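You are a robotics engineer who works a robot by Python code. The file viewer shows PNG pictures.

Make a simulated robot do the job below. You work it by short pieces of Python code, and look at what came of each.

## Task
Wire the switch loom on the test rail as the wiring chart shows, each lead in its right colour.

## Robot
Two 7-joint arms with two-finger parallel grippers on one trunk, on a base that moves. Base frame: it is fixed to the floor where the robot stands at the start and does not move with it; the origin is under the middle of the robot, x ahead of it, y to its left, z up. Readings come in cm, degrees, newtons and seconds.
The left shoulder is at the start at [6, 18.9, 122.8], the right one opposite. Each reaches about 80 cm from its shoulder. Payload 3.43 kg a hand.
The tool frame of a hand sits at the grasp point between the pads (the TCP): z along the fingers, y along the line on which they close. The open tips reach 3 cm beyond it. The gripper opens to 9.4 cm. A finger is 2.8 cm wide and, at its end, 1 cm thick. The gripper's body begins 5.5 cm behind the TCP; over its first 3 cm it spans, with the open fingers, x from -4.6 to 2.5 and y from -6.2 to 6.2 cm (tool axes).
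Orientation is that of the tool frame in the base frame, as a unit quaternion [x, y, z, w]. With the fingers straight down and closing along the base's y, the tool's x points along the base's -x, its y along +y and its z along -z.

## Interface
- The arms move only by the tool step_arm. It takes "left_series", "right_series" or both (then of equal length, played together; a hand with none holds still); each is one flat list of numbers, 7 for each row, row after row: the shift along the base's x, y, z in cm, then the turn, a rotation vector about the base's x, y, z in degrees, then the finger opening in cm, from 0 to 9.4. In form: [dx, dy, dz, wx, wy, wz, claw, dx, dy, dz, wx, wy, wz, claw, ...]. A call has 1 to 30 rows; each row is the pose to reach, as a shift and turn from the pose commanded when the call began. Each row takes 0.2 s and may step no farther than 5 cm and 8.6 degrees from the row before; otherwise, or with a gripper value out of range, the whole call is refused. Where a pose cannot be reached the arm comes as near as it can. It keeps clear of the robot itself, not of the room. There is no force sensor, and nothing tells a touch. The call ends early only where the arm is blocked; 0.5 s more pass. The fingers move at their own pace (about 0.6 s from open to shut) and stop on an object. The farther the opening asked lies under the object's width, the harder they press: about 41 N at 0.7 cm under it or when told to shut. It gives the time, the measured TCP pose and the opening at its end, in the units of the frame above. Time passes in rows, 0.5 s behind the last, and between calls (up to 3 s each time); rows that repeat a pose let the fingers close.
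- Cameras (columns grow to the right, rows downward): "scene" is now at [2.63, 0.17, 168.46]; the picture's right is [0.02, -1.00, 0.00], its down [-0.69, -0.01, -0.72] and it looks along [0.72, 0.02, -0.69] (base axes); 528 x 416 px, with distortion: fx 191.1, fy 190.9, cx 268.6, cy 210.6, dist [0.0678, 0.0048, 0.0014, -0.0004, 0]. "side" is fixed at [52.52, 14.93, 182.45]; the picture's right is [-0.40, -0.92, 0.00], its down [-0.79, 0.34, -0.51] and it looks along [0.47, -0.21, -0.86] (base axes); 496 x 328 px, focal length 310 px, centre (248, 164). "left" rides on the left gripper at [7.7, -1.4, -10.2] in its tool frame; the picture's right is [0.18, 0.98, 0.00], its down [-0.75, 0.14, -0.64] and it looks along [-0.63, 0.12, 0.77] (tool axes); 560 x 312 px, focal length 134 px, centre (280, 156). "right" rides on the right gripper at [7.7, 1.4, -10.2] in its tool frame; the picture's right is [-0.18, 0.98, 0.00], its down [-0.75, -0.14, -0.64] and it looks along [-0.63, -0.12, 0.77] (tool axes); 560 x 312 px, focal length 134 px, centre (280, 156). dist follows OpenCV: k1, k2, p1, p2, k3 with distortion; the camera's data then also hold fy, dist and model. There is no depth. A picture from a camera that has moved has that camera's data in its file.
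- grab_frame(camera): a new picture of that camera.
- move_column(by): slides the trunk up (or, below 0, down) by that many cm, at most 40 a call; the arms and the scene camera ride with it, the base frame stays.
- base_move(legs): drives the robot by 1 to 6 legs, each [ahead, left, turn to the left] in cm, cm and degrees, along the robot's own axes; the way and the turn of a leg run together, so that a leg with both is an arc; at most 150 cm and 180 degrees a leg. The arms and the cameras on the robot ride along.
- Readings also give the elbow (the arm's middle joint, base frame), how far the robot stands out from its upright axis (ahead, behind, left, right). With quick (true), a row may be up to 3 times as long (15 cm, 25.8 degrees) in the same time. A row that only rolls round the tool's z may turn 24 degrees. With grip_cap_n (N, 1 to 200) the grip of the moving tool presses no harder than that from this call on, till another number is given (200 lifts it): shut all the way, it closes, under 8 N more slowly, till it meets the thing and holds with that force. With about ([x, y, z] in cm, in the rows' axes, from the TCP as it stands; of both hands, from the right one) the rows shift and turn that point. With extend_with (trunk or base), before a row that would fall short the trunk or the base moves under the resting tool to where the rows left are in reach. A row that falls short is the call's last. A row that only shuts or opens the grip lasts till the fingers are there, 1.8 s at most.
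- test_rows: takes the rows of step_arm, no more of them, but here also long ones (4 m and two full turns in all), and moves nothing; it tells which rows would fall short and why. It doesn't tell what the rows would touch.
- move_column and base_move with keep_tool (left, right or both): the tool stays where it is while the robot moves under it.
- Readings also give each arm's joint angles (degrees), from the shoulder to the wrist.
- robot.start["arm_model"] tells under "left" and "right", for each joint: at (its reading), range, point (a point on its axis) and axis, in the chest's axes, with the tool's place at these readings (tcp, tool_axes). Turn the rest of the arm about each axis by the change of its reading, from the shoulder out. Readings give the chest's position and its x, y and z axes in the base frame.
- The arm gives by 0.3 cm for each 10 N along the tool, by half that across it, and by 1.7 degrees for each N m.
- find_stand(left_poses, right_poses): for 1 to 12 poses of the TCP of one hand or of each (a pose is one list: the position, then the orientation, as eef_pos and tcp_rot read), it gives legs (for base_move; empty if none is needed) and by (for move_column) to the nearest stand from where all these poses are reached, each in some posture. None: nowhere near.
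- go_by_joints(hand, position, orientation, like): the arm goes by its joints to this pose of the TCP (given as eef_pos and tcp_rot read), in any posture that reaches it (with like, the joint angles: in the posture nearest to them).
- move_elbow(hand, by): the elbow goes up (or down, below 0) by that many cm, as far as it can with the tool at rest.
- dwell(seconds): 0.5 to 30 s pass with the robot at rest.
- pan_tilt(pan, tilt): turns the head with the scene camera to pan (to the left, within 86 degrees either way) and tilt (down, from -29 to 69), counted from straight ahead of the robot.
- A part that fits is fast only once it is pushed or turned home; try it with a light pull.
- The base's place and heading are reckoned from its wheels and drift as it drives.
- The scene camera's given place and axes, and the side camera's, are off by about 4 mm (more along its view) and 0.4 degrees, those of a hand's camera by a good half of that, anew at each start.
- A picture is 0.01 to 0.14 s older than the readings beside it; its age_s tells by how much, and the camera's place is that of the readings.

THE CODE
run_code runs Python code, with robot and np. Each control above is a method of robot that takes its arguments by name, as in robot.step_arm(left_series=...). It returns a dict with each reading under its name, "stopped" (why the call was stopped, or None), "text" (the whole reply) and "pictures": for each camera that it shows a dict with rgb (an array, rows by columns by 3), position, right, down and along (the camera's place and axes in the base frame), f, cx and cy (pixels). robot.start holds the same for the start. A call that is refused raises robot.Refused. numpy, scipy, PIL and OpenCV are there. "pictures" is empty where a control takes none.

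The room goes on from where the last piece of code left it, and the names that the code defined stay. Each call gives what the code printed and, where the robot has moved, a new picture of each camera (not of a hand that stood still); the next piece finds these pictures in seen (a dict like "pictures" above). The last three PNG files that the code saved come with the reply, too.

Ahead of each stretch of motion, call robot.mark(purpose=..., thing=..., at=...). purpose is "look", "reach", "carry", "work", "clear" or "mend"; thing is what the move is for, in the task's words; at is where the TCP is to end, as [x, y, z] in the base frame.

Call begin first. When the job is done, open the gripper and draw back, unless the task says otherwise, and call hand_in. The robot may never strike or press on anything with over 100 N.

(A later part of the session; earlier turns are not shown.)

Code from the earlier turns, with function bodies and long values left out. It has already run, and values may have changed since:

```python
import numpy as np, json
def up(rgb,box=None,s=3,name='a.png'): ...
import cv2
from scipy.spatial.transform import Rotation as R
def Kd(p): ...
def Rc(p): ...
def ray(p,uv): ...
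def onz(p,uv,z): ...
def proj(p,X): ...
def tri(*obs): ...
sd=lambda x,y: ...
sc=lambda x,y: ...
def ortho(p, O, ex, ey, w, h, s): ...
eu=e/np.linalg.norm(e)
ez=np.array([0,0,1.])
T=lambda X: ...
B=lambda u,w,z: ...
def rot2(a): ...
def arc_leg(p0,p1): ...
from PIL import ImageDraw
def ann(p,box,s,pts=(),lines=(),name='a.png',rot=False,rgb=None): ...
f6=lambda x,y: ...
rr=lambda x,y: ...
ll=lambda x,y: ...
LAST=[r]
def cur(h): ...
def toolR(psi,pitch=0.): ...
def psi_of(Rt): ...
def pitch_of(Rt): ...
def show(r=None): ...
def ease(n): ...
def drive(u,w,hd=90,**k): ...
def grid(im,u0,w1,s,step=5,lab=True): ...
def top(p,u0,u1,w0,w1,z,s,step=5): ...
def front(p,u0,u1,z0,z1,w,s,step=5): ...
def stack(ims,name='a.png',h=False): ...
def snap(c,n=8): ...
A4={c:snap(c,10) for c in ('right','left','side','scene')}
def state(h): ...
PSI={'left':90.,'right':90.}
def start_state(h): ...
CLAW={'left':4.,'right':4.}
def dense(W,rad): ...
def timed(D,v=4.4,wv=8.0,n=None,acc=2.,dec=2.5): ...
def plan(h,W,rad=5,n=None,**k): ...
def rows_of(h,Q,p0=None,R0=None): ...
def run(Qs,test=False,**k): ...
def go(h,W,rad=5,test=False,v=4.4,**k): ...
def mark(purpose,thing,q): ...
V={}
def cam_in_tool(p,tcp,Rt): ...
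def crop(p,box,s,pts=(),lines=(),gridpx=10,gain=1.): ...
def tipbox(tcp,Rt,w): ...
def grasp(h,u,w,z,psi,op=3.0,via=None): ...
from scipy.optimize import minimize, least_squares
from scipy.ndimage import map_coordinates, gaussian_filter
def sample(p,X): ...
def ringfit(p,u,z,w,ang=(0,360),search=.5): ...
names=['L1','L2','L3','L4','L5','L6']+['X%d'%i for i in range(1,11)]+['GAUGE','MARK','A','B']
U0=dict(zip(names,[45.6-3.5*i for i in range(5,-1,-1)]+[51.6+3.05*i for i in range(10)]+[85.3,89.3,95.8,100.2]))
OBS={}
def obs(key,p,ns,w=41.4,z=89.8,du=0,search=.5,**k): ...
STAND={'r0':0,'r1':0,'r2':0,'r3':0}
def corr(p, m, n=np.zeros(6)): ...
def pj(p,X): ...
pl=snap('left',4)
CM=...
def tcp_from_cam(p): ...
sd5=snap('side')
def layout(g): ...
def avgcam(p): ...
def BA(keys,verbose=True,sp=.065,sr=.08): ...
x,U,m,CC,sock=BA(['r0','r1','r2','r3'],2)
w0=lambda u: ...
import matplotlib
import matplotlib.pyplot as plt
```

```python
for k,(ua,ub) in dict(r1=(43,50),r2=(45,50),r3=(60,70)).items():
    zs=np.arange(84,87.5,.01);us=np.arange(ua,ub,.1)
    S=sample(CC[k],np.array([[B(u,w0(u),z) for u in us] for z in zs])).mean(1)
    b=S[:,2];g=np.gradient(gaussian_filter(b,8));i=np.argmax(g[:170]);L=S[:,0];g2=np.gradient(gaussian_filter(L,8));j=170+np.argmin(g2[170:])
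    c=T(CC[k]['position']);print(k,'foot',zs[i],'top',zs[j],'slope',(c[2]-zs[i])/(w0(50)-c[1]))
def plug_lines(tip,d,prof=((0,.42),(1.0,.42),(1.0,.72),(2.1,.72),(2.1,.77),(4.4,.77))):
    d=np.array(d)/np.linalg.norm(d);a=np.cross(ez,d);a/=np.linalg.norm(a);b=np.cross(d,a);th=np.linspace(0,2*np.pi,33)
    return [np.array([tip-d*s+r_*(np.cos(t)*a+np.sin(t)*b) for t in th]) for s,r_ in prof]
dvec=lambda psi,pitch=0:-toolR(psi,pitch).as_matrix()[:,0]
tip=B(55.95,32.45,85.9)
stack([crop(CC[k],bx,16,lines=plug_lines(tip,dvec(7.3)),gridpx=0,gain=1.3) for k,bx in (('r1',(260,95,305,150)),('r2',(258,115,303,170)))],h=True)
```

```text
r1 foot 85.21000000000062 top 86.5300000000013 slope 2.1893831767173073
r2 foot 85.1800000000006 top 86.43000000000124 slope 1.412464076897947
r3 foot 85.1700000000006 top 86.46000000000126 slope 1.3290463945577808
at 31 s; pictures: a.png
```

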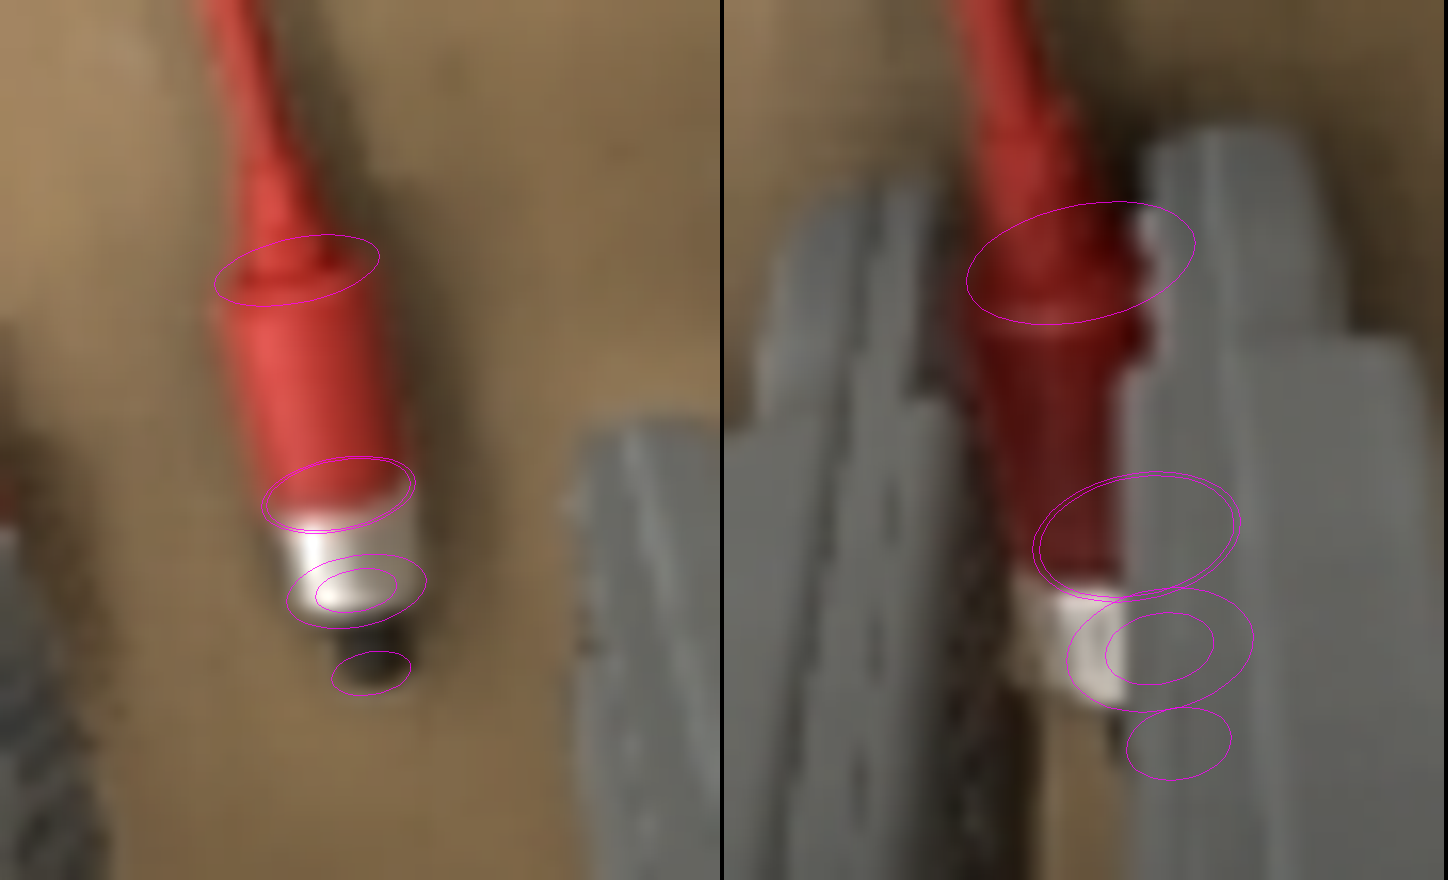

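```python
PROF=((0,.42),(1.0,.42),(1.0,.70),(2.2,.70),(2.2,.75),(4.4,.75))
def mount(h):
    c,M=CM[h];mm=MNT[h];return c+M.T@mm[:3],R.from_rotvec(mm[3:],degrees=True).as_matrix().T@M
MNT={'right':m['right'].copy(),'left':np.zeros(6)}
def tool_of(q):
    c,M=mount(q['cam']);Rt=R.from_matrix(Rc(q).T@M);return q['position']-Rt.apply(c),Rt
def toolcam(p):
    # the picture p with its camera placed in the tool frame (flipped so that z is up)
    c,M=mount(p['cam']);F=np.diag([-1,1,-1.]);q=dict(p);q['position']=F@c;q['right'],q['down'],q['along']=M@F;q['cx']=279.5;q['cy']=155.5;return q
t2,R2=tool_of(CC['r2']);print(T(t2),psi_of(R2),pitch_of(R2),R2.inv().apply(B(55.95,32.45,85.87)-t2))
def held(p,ahead,y,down,pitch=0,s=16,gain=1.5,box=(258,115,303,170)):
    a=np.radians(pitch);return crop(toolcam(p),box,s,lines=plug_lines(np.array([ahead,y,-down]),[np.cos(a),0,np.sin(a)],PROF),gridpx=0,gain=gain)
stack([held(V[k],3.45,-0.08,2.35) for k in('r2','r3')],h=True)
```

```text
[52.49 31.88 88.27] 7.498558760549318 0.2262770968048015 [-3.5   0.12  2.41]
at 31 s; pictures: a.png
```

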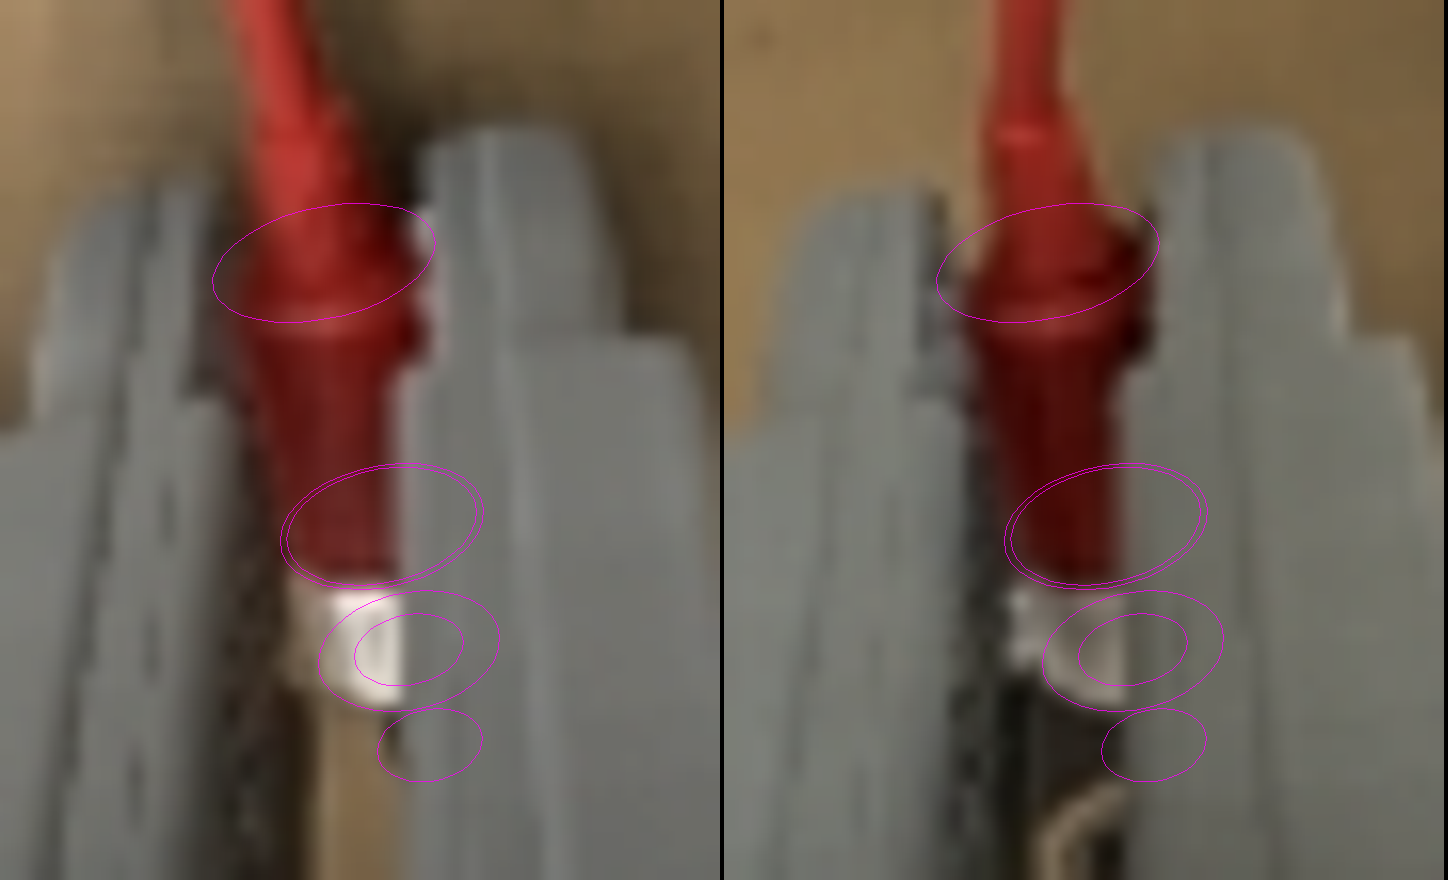

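```python
GEO=dict(U=dict(U),w=x[4],slope=x[5],z=x[6])
def sockpos(n,G=None):
    G=G or GEO;u=G['U'][n];return B(u,G['w']+G['slope']/100*(u-65),G['z'])
CMD={'right':tool_of(CC['r3']),'left':cur('left')}
def start_state(h):
    p,Rt=CMD[h];s=np.r_[T(p),psi_of(Rt),pitch_of(Rt),CLAW[h]];s[3]+=360*np.round((PSI[h]-s[3])/360);return s
def run(Qs,test=False,**k):
    ser={h+'_series':rows_of(h,Q,*CMD[h]) for h,Q in Qs.items()}
    if test:
        t=robot.test_rows(**ser);print('TEST',t['text']);return t
    r=robot.step_arm(**ser,**k);LAST[0]=r
    for h,Q in Qs.items():
        PSI[h]=Q[-1][3];CLAW[h]=Q[-1][5];CMD[h]=(B(*Q[-1][:3]),toolR(Q[-1][3],Q[-1][4]))
        print('cmd',h,Q[-1],'read-cmd',T(cur(h)[0])-Q[-1][:3])
    show(r,list(Qs));return r
def show(r=None,hs=('left','right')):
    r=r or LAST[0]
    for h in hs:
        p=np.array(r[h+'_eef_pos']);Rt=R.from_quat(r[h+'_tcp_rot'])
        print(h,T(p),'psi %.1f pitch %.1f roll %.1f'%(psi_of(Rt),pitch_of(Rt),np.degrees(np.arcsin(Rt.as_matrix()[2,1]))),'w',r[h+'_gripper_width'],'q',r[h+'_joint angles'],'elbow',T(np.array(r[h+'_elbow'])))
    print('t',r['time_s'],'base',T(np.r_[r['robot x, y, heading'][:2],r['chest position'][2]]),'hd %.1f'%(r['robot x, y, heading'][2]-np.degrees(np.arctan2(eu[1],eu[0]))),'stopped',r['stopped'],[l for l in r['text'].split('\n') if (':' not in l or l.split(':')[0] not in robot.start) and 'joints allow' not in l])
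HOLD={'right':np.array([-3.5,-0.06,2.4])}
def tcp_for(h,n,gap,pitch=0,dz=0,du=0):
    psi=90+np.degrees(GEO['slope']/100);Rt=toolR(psi,pitch)
    X=sockpos(n)-dvec(psi)*gap-Rt.apply(HOLD[h])+dz*ez+du*eu;return np.r_[T(X),psi,pitch]
def camcorr(p): return corr(avgcam(p),MNT[p['cam']])
def locate(key,p,ns,search=.4,show_=True,angs={}):
    # pose of the hand relative to the rail from the rings
    q0=camcorr(p);ob={}
    for n in ns:
        s=T(sockpos(n));xx,c=ringfit(q0,s[0],s[2],s[1],search=search,ang=angs.get(n,(0,360)));ob[n]=proj(q0,B(xx[0],s[1],xx[1]))
        if show_: print('  ',n,xx-s[[0,2]],'%.2f'%c,end=';')
        if c>.68: ob.pop(n)
    X=np.array([sockpos(n) for n in ob]);uv=np.array(list(ob.values()))
    def res(y):
        q=corr(q0,y);sc_=q['f']/((X-q['position'])@q['along'])
        return np.r_[((pj(q,X)-uv)/np.hypot(.15,.012*sc_)[:,None]).ravel(),y/np.r_[[.4]*3,[.1]*3]]
    o=least_squares(res,np.zeros(6),loss='soft_l1');q=corr(q0,o.x)
    for n in ob: OBS[key,n]=(p,ob[n])
    STAND[key]=CURSTAND[0];V[key]=p;CC[key]=q
    t,Rt=tool_of(q);print('\n',key,'tool',T(t),'psi %.2f pitch %.2f'%(psi_of(Rt),pitch_of(Rt)),'minus cmd',T(t)-T(CMD[p['cam']][0]),'res',np.abs(o.fun[:-6]).max().round(1))
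    return t,Rt
CURSTAND=[0]
def tip_err(h,n,t,Rt): return T(t+Rt.apply(HOLD[h]))-T(sockpos(n))
q=tcp_for('right','X10',0.7);print(start_state('right'),q)
go('right',[q-[0,1.2,-0.3,0,0],q],1.5,v=2.5)
t,Rt=locate('r4',snap('right'),['X3','X4','X5','X6','X7','X8','GAUGE','MARK','A','B'])
print('tip-socket',tip_err('right','X10',t,Rt))
stack([front(CC['r4'],64,104,84,95,41.9,36,1),held(V['r4'],3.5,-.06,2.4,s=9,box=(200,95,360,195))])
```

```text
[77.66 35.21 94.01 89.91 -0.11  0.  ] [78.42 37.7  91.94 90.45  0.  ]
4 rows
cmd right [78.42 37.7  91.94 90.45  0.    0.  ] read-cmd [ 0.01 -0.02 -0.07]
right [78.43 37.68 91.87] psi 90.4 pitch 0.2 roll 0.1 w 1.34 q [7.2, 66.9, 18.7, 66.1, 0.4, 28.0, -8.1] elbow [ 76.66  21.44 134.91]
t 32.5 base [ 53.84 -14.79 130.76] hd 90.0 stopped None []
   X3 [ 0.05 -0.18] 0.43;   X4 [ 0.04 -0.18] 0.41;   X5 [ 0.06 -0.18] 0.40;   X6 [ 0.04 -0.19] 0.37;   X7 [ 0.04 -0.19] 0.41;   X8 [ 0.04 -0.18] 0.39;   GAUGE [ 0.03 -0.19] 0.27;   MARK [ 0.02 -0.18] 0.26;   A [ 0.03 -0.18] 0.33;   B [-0.06 -0.14] 0.30;
 r4 tool [78.31 37.65 92.09] psi 90.40 pitch 0.23 minus cmd [-0.1  -0.04  0.15] res 0.9
tip-socket [-0.1  -0.74  0.17]
at 33 s; pictures: scene, right, side, a.png
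```

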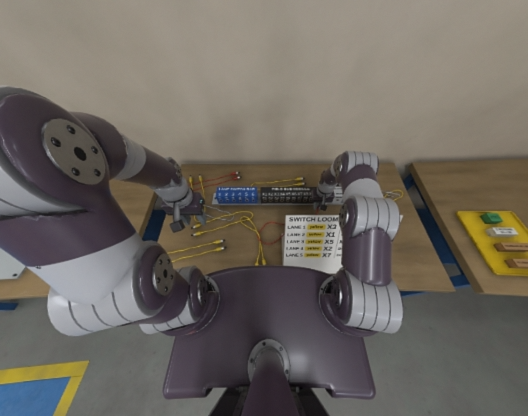

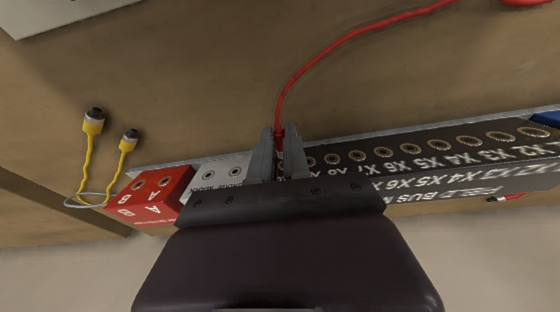

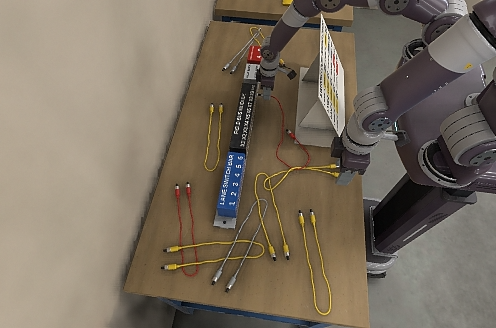

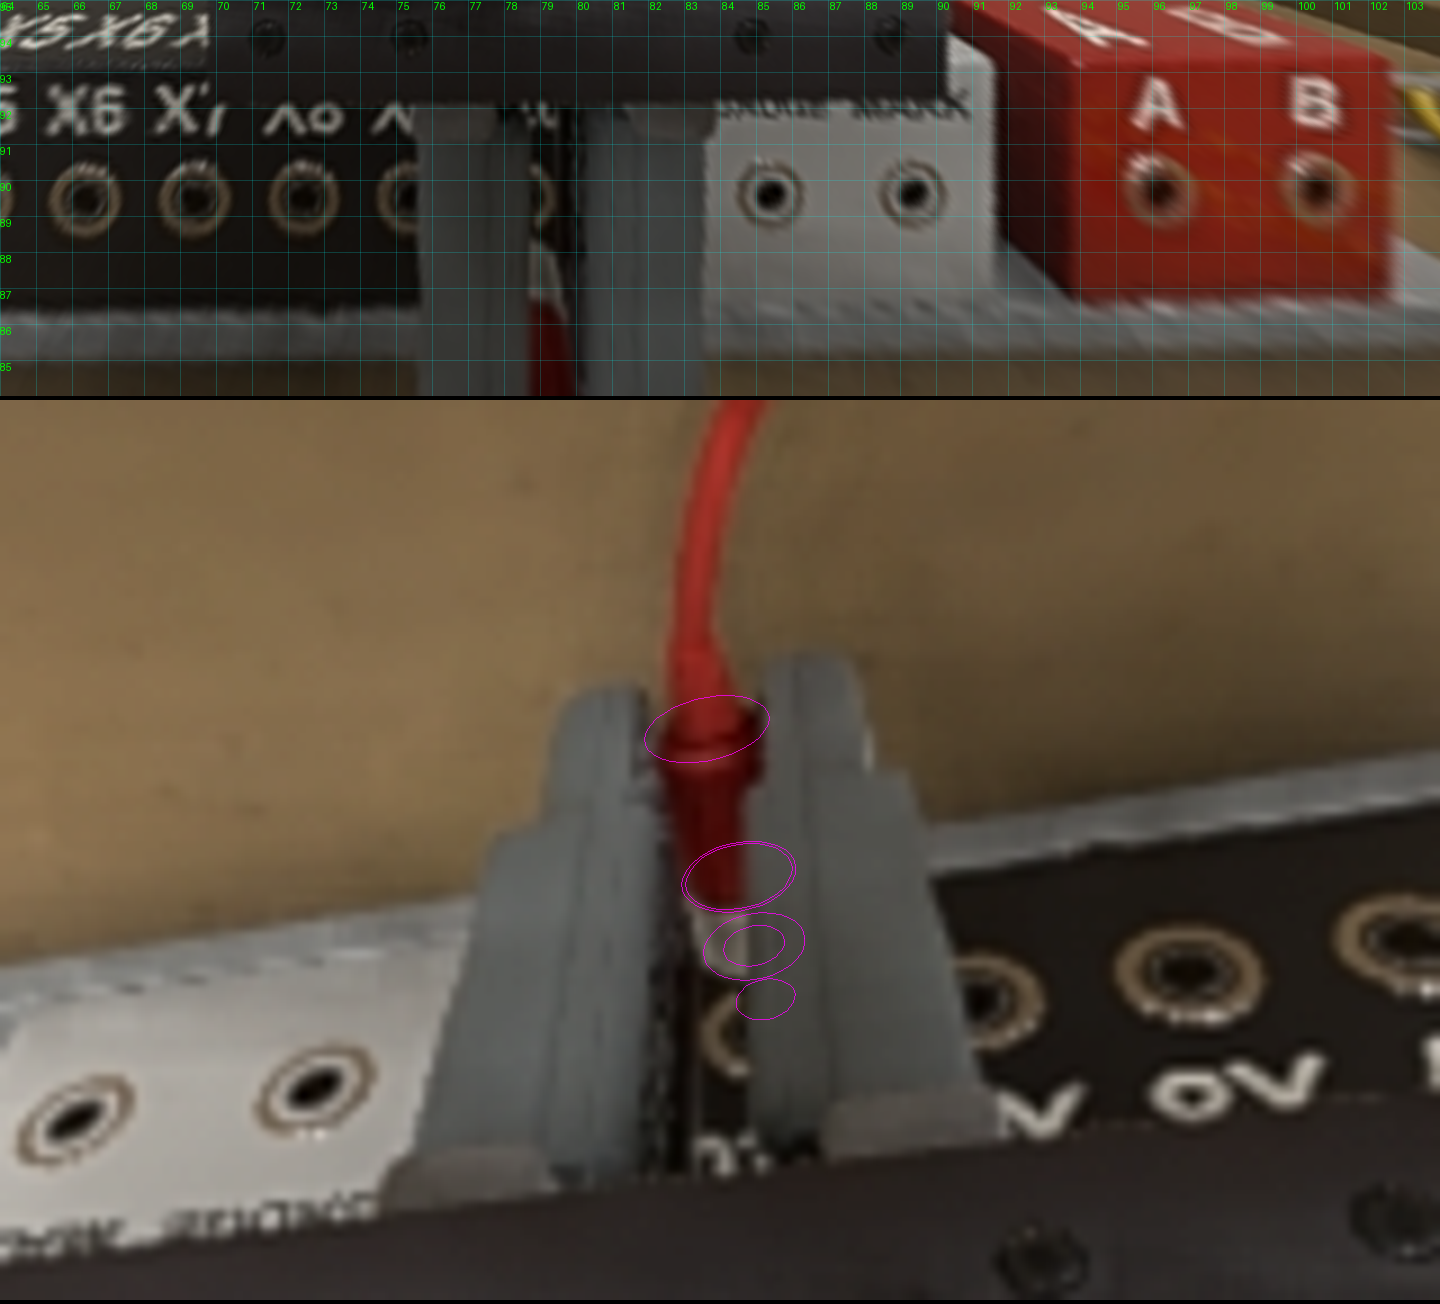

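```python
def resync(h,t,Rt): CMD[h]=(t,CMD[h][1])
resync('right',t,Rt)
mark('work','red plug into X10',tcp_for('right','X10',-1.0))
Q=np.array([np.r_[tcp_for('right','X10',g),0] for g in (.5,.25,0,-.25,-.45)])
run({'right':Q})
t,Rt=locate('r5',snap('right'),['X3','X4','X5','X6','X7','X8','GAUGE','MARK','A'])
print('tip-socket',tip_err('right','X10',t,Rt))
stack([held(V['r5'],3.5,-.06,2.4,s=9,box=(200,95,360,195))])
```

```text
cmd right [78.41 38.85 91.94 90.45  0.    0.  ] read-cmd [ 0.04 -0.17 -0.01]
right [78.45 38.68 91.93] psi 90.6 pitch 0.1 roll 0.2 w 1.34 q [7.3, 69.3, 17.0, 63.0, 0.5, 30.5, -8.4] elbow [ 76.54  21.87 133.78]
t 33.9 base [ 53.84 -14.8  130.71] hd 90.0 stopped None []
   X3 [0.01 0.03] 0.44;   X4 [0.01 0.04] 0.43;   X5 [0.01 0.04] 0.42;   X6 [0.01 0.05] 0.40;   X7 [0.   0.06] 0.38;   X8 [-0.    0.06] 0.36;   GAUGE [-0.07  0.08] 0.25;   MARK [-0.11  0.09] 0.27;   A [-0.14  0.11] 0.30;
 r5 tool [78.46 38.62 91.91] psi 90.54 pitch 0.18 minus cmd [ 0.05 -0.23 -0.03] res 0.5
tip-socket [ 0.03  0.23 -0.02]
at 34 s; pictures: scene, right, side, a.png
```

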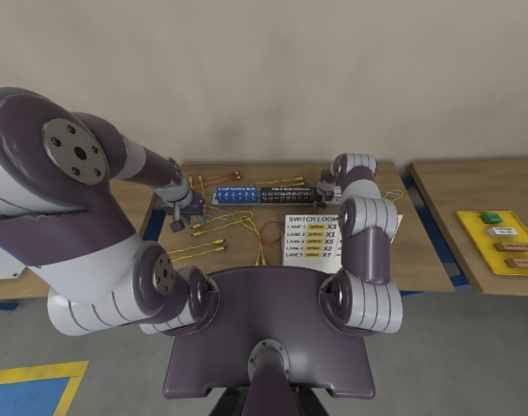

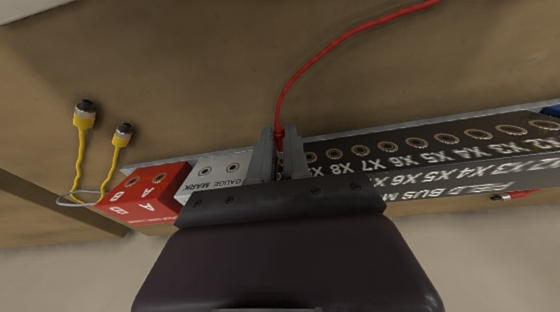

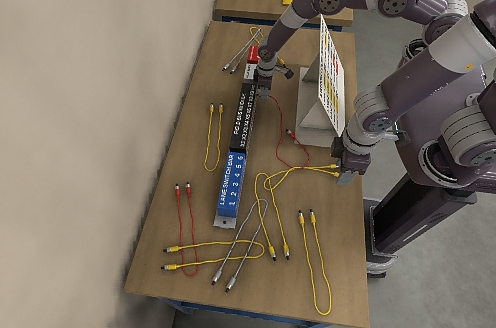

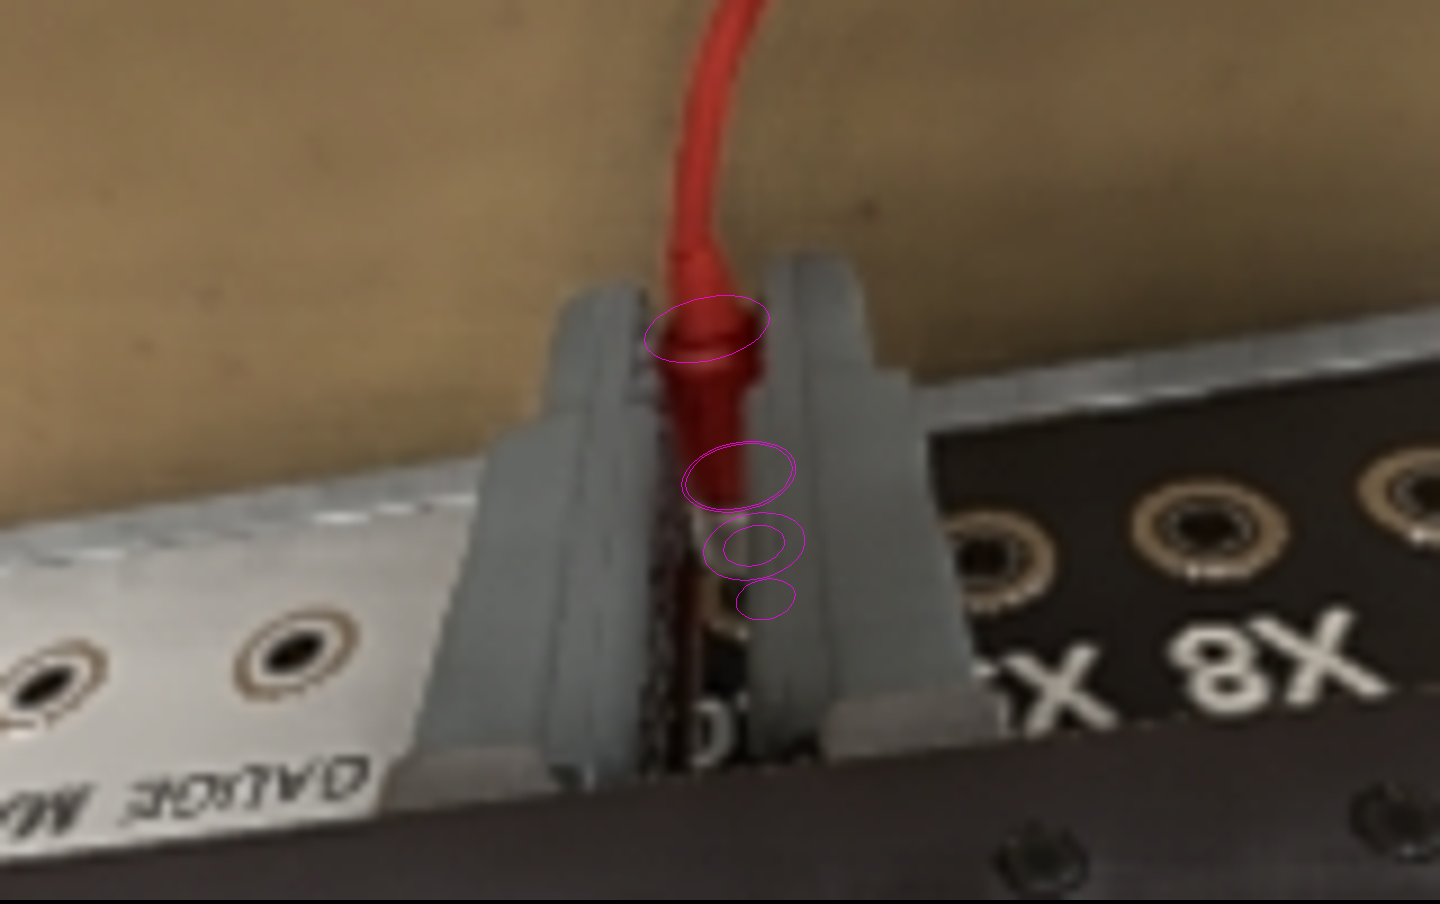

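```python
Q=np.array([np.r_[tcp_for('right','X10',g),0] for g in (-.65,-.85)])
run({'right':Q})
t,Rt=locate('r6',snap('right'),['X3','X4','X5','X6','X7','X8','GAUGE','MARK','A'])
print('tip-socket',tip_err('right','X10',t,Rt))
stack([held(V['r6'],3.5,-.06,2.4,s=9,box=(200,95,360,195))])
```

```text
cmd right [78.41 39.25 91.94 90.45  0.    0.  ] read-cmd [ 0.21 -0.36  0.02]
right [78.62 38.89 91.96] psi 90.4 pitch 0.0 roll 0.3 w 1.34 q [7.2, 70.3, 16.3, 61.7, 0.5, 31.7, -8.2] elbow [ 76.61  22.07 133.73]
t 34.6 base [ 53.84 -14.8  130.68] hd 90.0 stopped None []
   X3 [ 0.01 -0.  ] 0.45;   X4 [0.03 0.  ] 0.43;   X5 [0.05 0.01] 0.43;   X6 [ 0.06 -0.01] 0.41;   X7 [ 0.07 -0.  ] 0.39;   X8 [ 0.08 -0.  ] 0.39;   GAUGE [ 0.12 -0.01] 0.27;   MARK [ 0.13 -0.03] 0.28;   A [ 0.19 -0.01] 0.26;
 r6 tool [78.45 38.91 91.93] psi 90.52 pitch -0.05 minus cmd [ 0.05 -0.34 -0.01] res 0.8
tip-socket [ 0.03  0.51 -0.02]
at 35 s; pictures: scene, side, a.png
```

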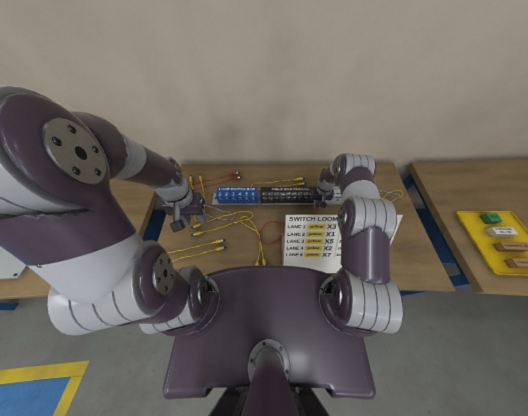

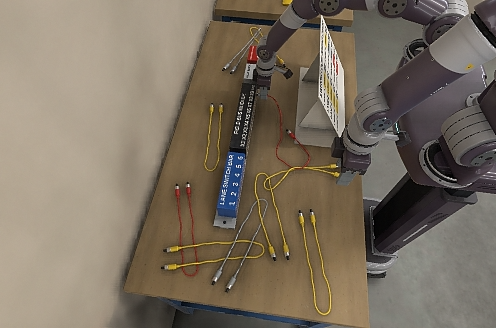

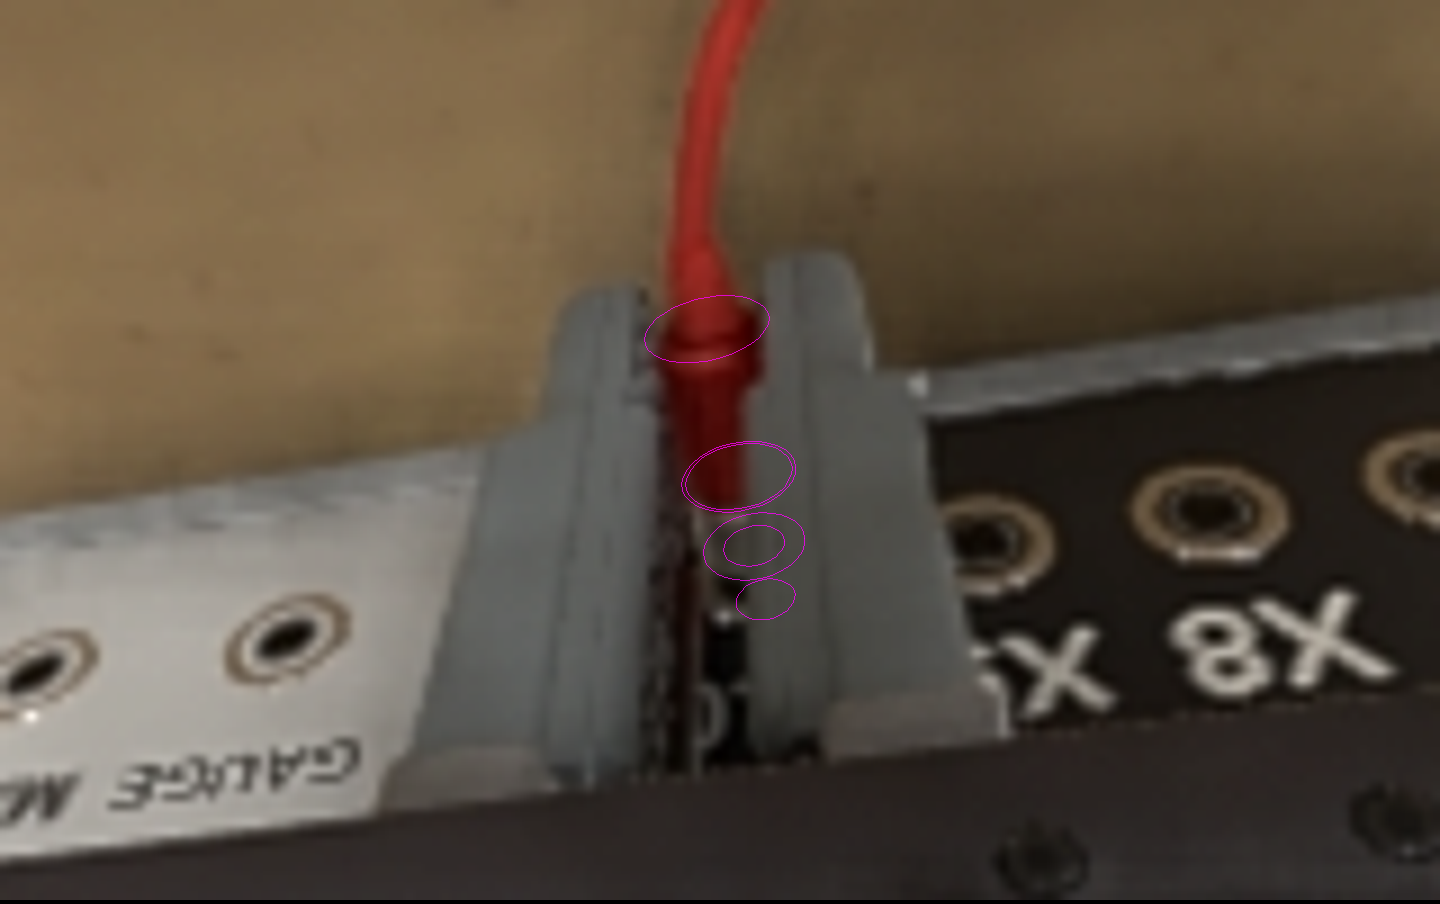

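```python
Q=np.array([np.r_[tcp_for('right','X10',g),0] for g in (-1.1,-1.35,-1.55)])
run({'right':Q})
t,Rt=locate('r7',snap('right'),['X3','X4','X5','X6','X7','X8','GAUGE','MARK','A'],show_=False)
print('tip-socket',tip_err('right','X10',t,Rt))
stack([held(V['r7'],3.5,-.06,2.4,s=9,box=(200,95,360,195))])
```

```text
cmd right [78.4  39.95 91.94 90.45  0.    0.  ] read-cmd [ 0.13 -0.5   0.01]
right [78.53 39.45 91.95] psi 90.5 pitch -0.3 roll 0.2 w 1.34 q [7.0, 71.6, 15.3, 60.0, 0.2, 33.4, -7.8] elbow [ 76.45  22.25 133.2 ]
t 35.5 base [ 53.85 -14.8  130.68] hd 90.0 stopped None []

 r7 tool [78.43 39.46 91.95] psi 90.44 pitch -0.26 minus cmd [ 0.03 -0.48  0.01] res 0.5
tip-socket [ 0.02  1.05 -0.01]
at 36 s; pictures: scene, right, side, a.png
```

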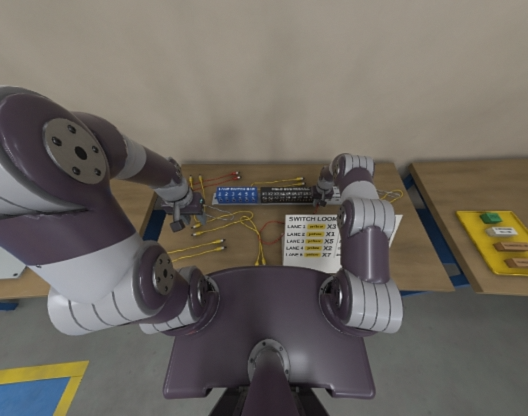

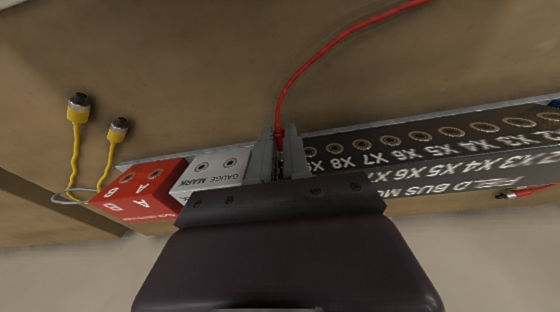

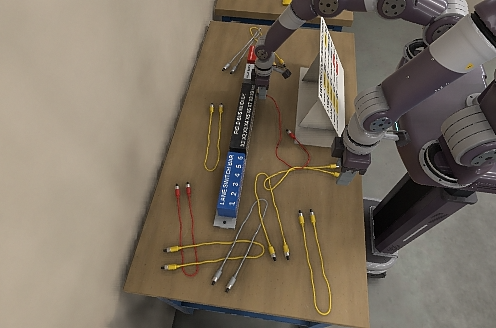

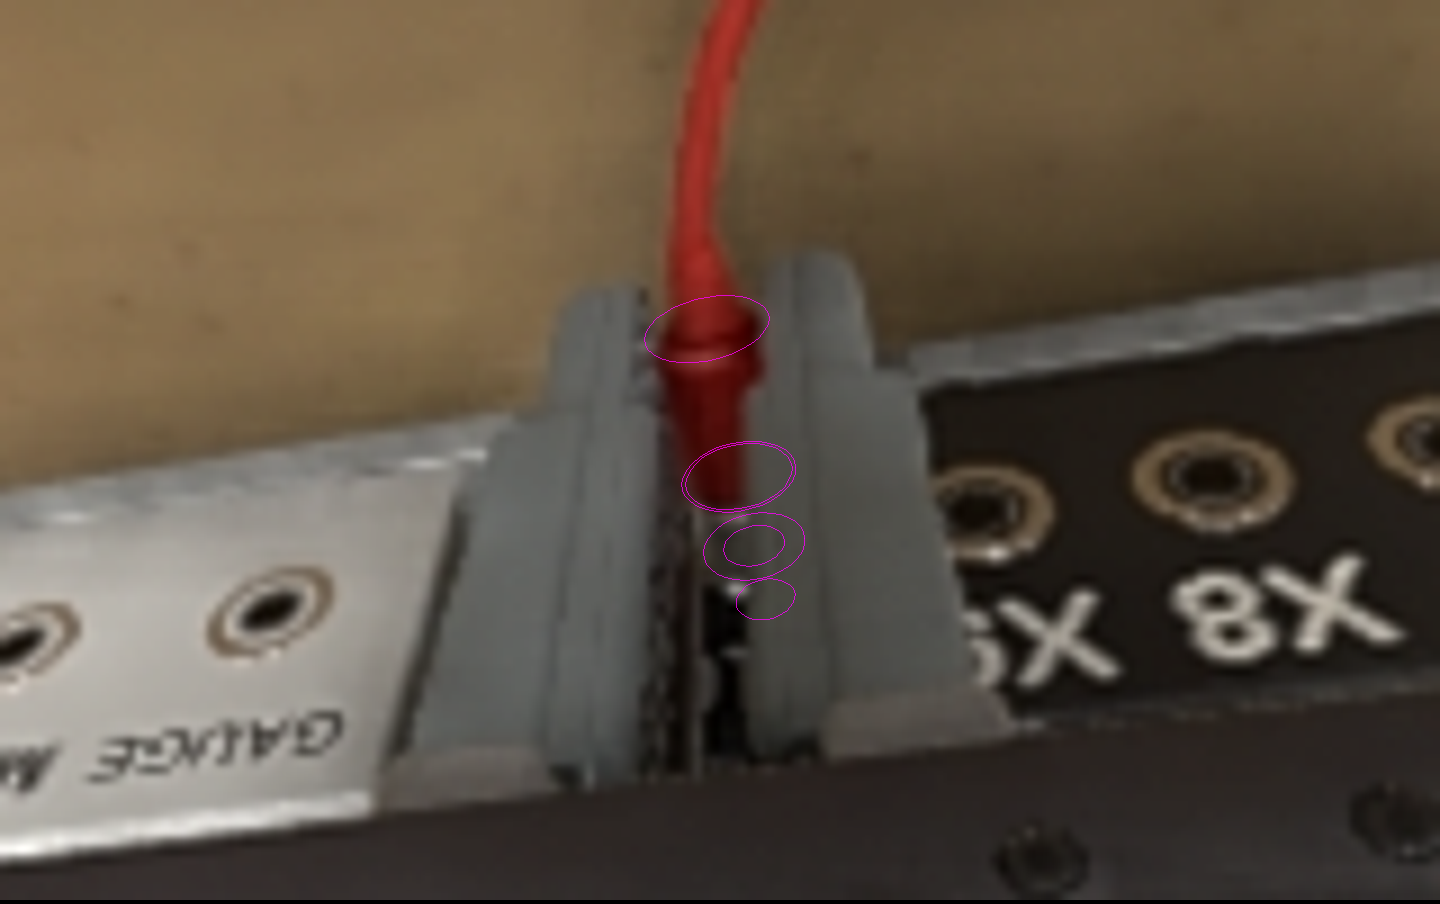

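```python
Q=np.array([np.r_[tcp_for('right','X10',g),0] for g in (-1.75,-1.9)])
run({'right':Q})
t,Rt=locate('r8',snap('right'),['X3','X4','X5','X6','X7','X8','GAUGE','MARK','A'],show_=False)
print('tip-socket',tip_err('right','X10',t,Rt))
stack([held(V[k],3.5,-.06,2.4,s=14,box=(255,115,305,180)) for k in('r7','r8')],h=True)
```

```text
cmd right [78.4  40.3  91.94 90.45  0.    0.  ] read-cmd [ 0.15 -0.83  0.02]
right [78.54 39.47 91.96] psi 90.5 pitch -0.7 roll 0.2 w 1.34 q [7.1, 72.5, 14.7, 59.0, 0.3, 34.6, -7.9] elbow [ 76.52  22.06 132.78]
t 36.4 base [ 53.84 -14.8  130.75] hd 90.0 stopped None []

 r8 tool [78.44 39.49 91.96] psi 90.49 pitch -0.66 minus cmd [ 0.05 -0.81  0.02] res 0.9
tip-socket [ 0.02  1.06 -0.02]
at 36 s; pictures: scene, side, a.png
```

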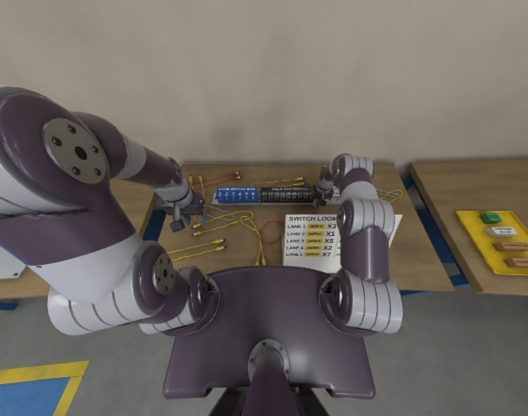

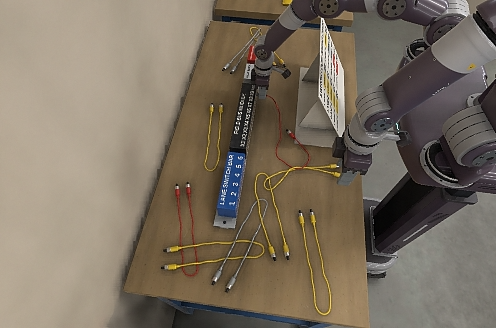

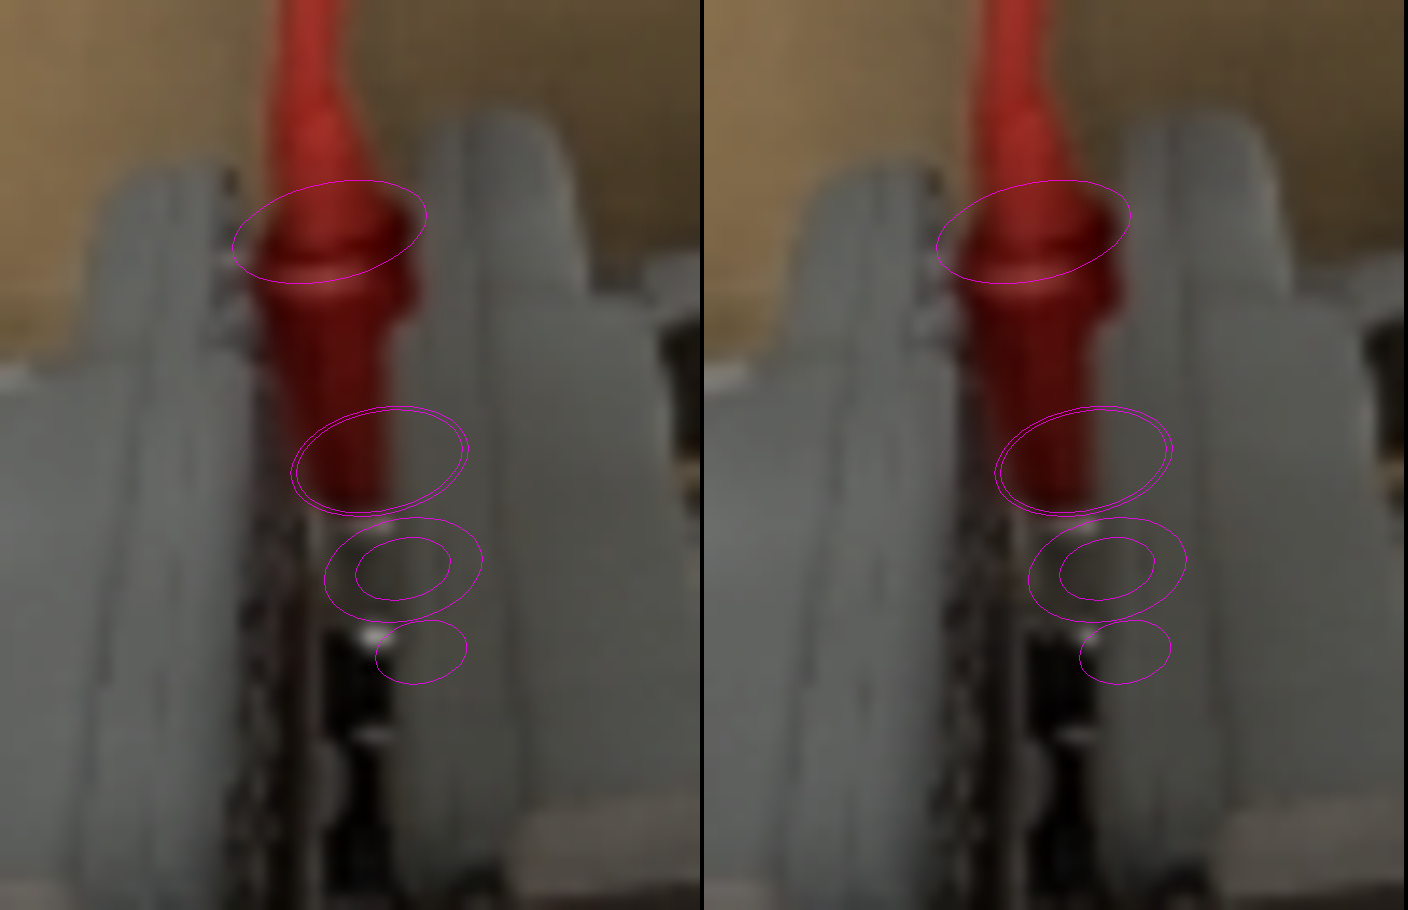

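```python
Q=np.array([np.r_[tcp_for('right','X10',g),0] for g in (-1.3,-.9,-.7)])
run({'right':Q})
t,Rt=locate('r9',snap('right'),['X3','X4','X5','X6','X7','X8','GAUGE','MARK','A'],show_=False)
print('tip-socket',tip_err('right','X10',t,Rt))
sd5=snap('side');stack([top(sd5,25,90,0,45,85.8,20),top(seen['scene'],25,90,0,45,85.8,14)])
```

```text
cmd right [78.41 39.1  91.94 90.45  0.    0.  ] read-cmd [ 0.14  0.31 -0.03]
right [78.54 39.41 91.91] psi 90.5 pitch 0.5 roll 0.2 w 1.34 q [7.2, 70.1, 16.4, 61.7, 0.6, 31.1, -8.4] elbow [ 76.68  21.98 133.87]
t 37.2 base [ 53.84 -14.77 130.82] hd 90.1 stopped None []

 r9 tool [78.45 39.42 91.91] psi 90.54 pitch 0.54 minus cmd [ 0.04  0.33 -0.04] res 0.6
tip-socket [ 0.02  1.05 -0.  ]
at 37 s; pictures: scene, left, side, a.png
```

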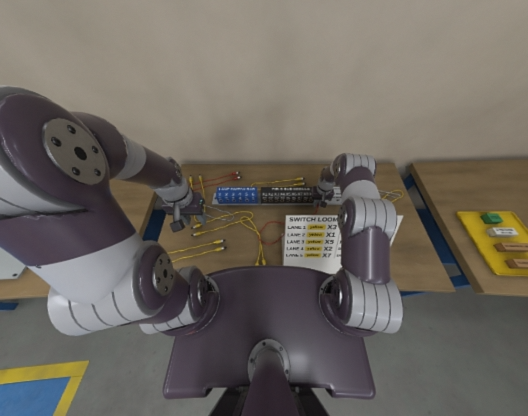

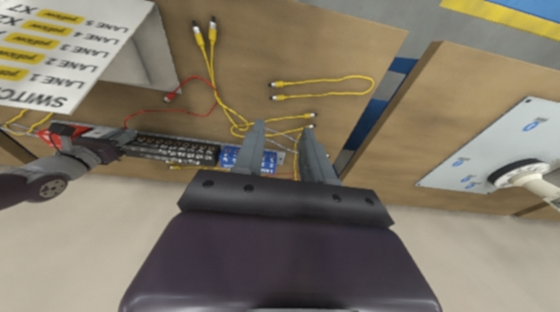

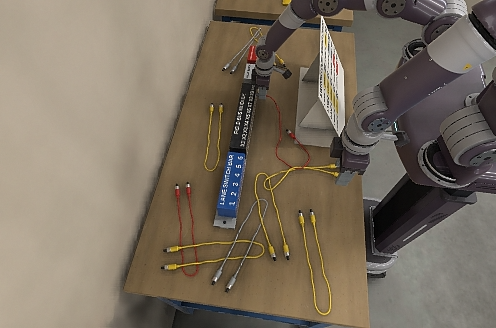

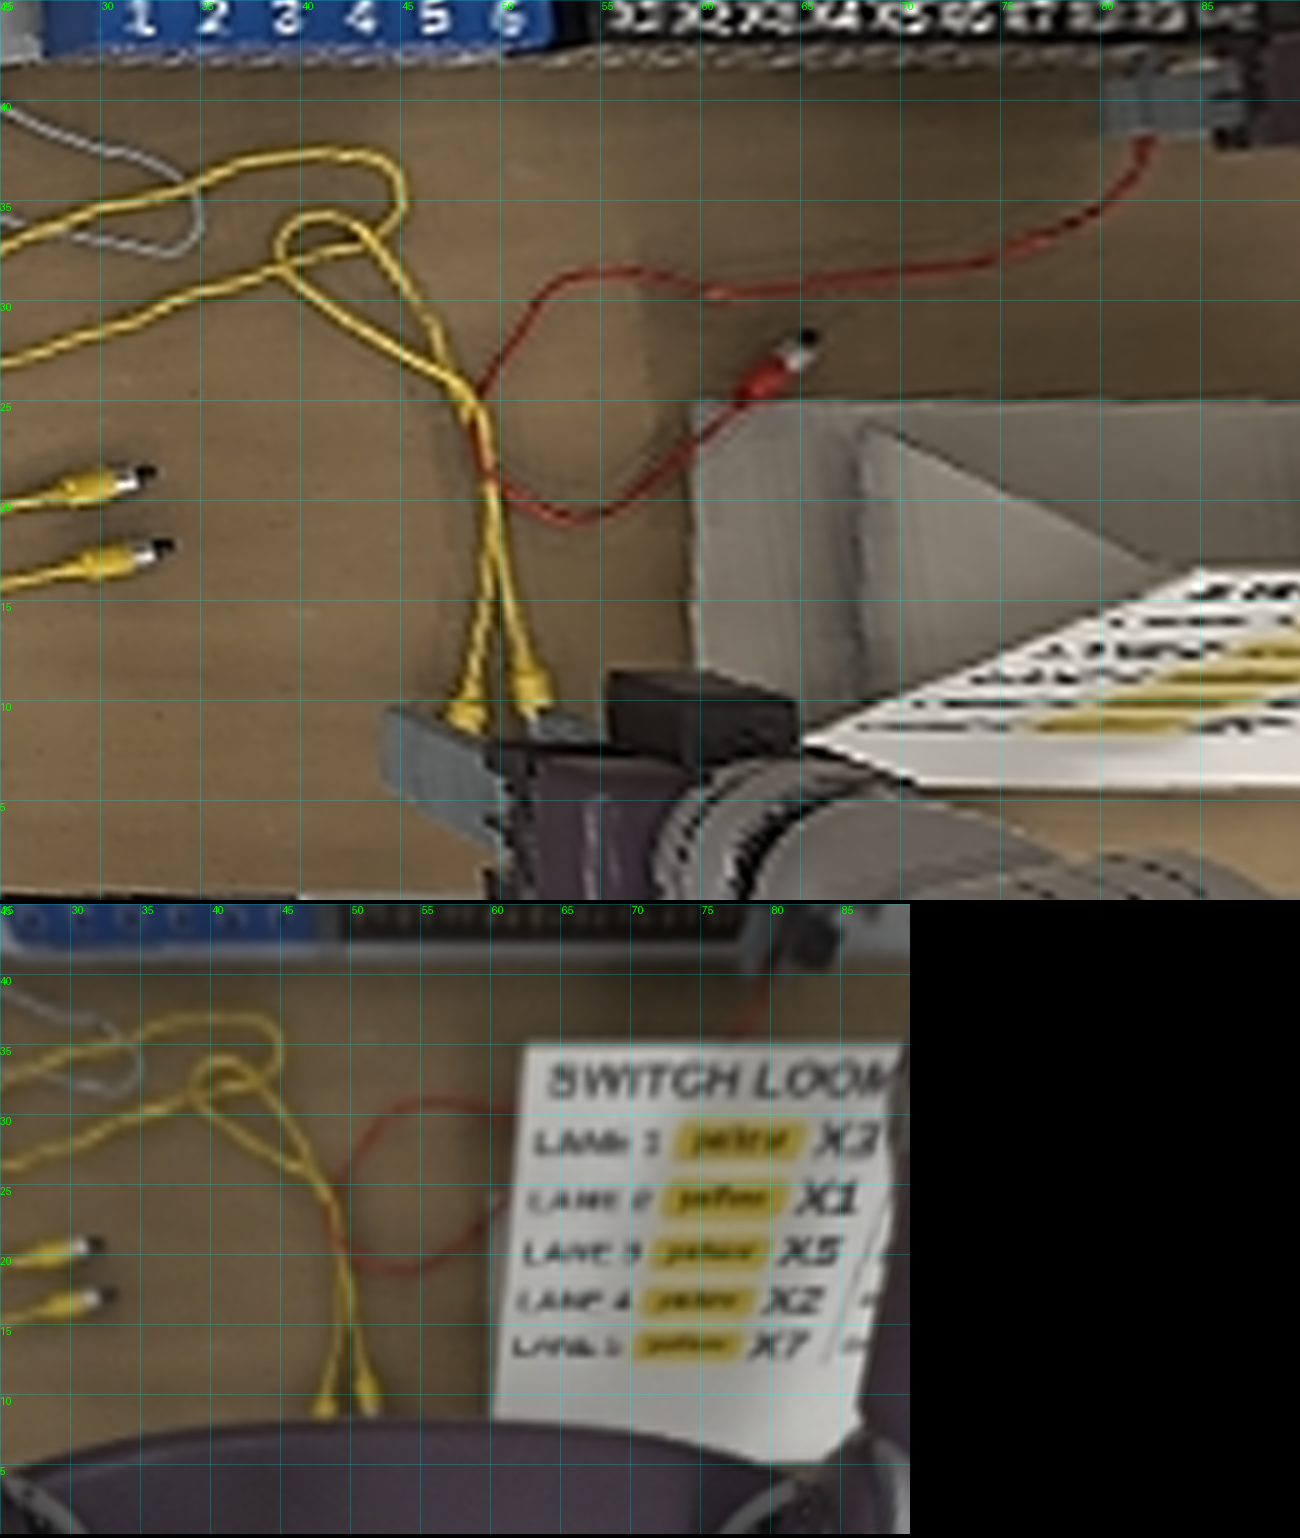

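```python
stack([crop(A4['right'],(20,0,330,130),4.5),crop(A4['left'],(0,0,200,130),4.5)],'a.png')
AM=robot.start['arm_model']
def fk(h,q,r=None):
    r=r or LAST[0];A=AM[h];Rm=np.eye(3);t=np.zeros(3);pts=[];axs=[]
    for i in range(7):
        p=Rm@np.array(A['point'][i])+t;a=Rm@np.array(A['axis'][i]);pts.append(p);axs.append(a)
        Ri=R.from_rotvec(a/np.linalg.norm(a)*np.radians(q[i]-A['at'][i])).as_matrix();Rm=Ri@Rm;t=Ri@(t-p)+p
    pts.append(Rm@np.array(A['tcp'])+t);C=np.array(r['chest axes']).T;c=np.array(r['chest position'])
    return np.array(pts)@C.T+c,np.array(axs)@C.T,C@Rm@np.array(A['tool_axes']).T
def spheres(h,q,r=None):
    p,a,Rt=fk(h,q,r);S=[]
    fa=(p[4]-p[5])/np.linalg.norm(p[4]-p[5])
    for s in np.linspace(0,24,9): S.append((p[5]+fa*s,3.9+0.035*s))
    for y in(-1.2,1.2): S.append((p[5]+a[5]*y,4.3))
    S+= [(p[3],6.),(p[2],6.5),((p[2]+p[3])/2,6.)]
    tcp=p[7];c=CM[h][0]
    for z in(-17,-14): S.append((tcp+Rt@np.array([0,0,z]),4.3))
    for y in(-3.5,0,3.5):
        for z in (-8,-10.5): S.append((tcp+Rt@np.array([0,y,z]),3.0))
    S.append((tcp+Rt@np.array([-2.6,0,-8.5]),2.8))
    S.append((tcp+Rt@(c+np.array([.8,-np.sign(c[1])*-.1,-1.2])),2.3));S.append((tcp+Rt@np.array([6,c[1]*.7,-13.5]),1.8))
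    return S
def draw_sph(p,S,box,s):
    im=crop(p,box,s,gridpx=0);d=ImageDraw.Draw(im)
    for X,r_ in S:
        uv=(proj(p,X)+.5-np.array(box[:2]))*s;rr=r_*p['f']/((X-p['position'])@p['along'])*s
        d.ellipse([uv[0]-rr,uv[1]-rr,uv[0]+rr,uv[1]+rr],outline=(0,255,255))
    return im
r=LAST[0];print(T(fk('right',r['right_joint angles'])[0][7]),T(np.array(r['right_eef_pos'])))
stack([draw_sph(sd5,spheres('right',r['right_joint angles'])+spheres('left',r['left_joint angles']),(230,0,450,200),6)],'b.png')
```

```text
[78.47 39.35 92.11] [78.54 39.41 91.91]
at 37 s; pictures: a.png, b.png
```

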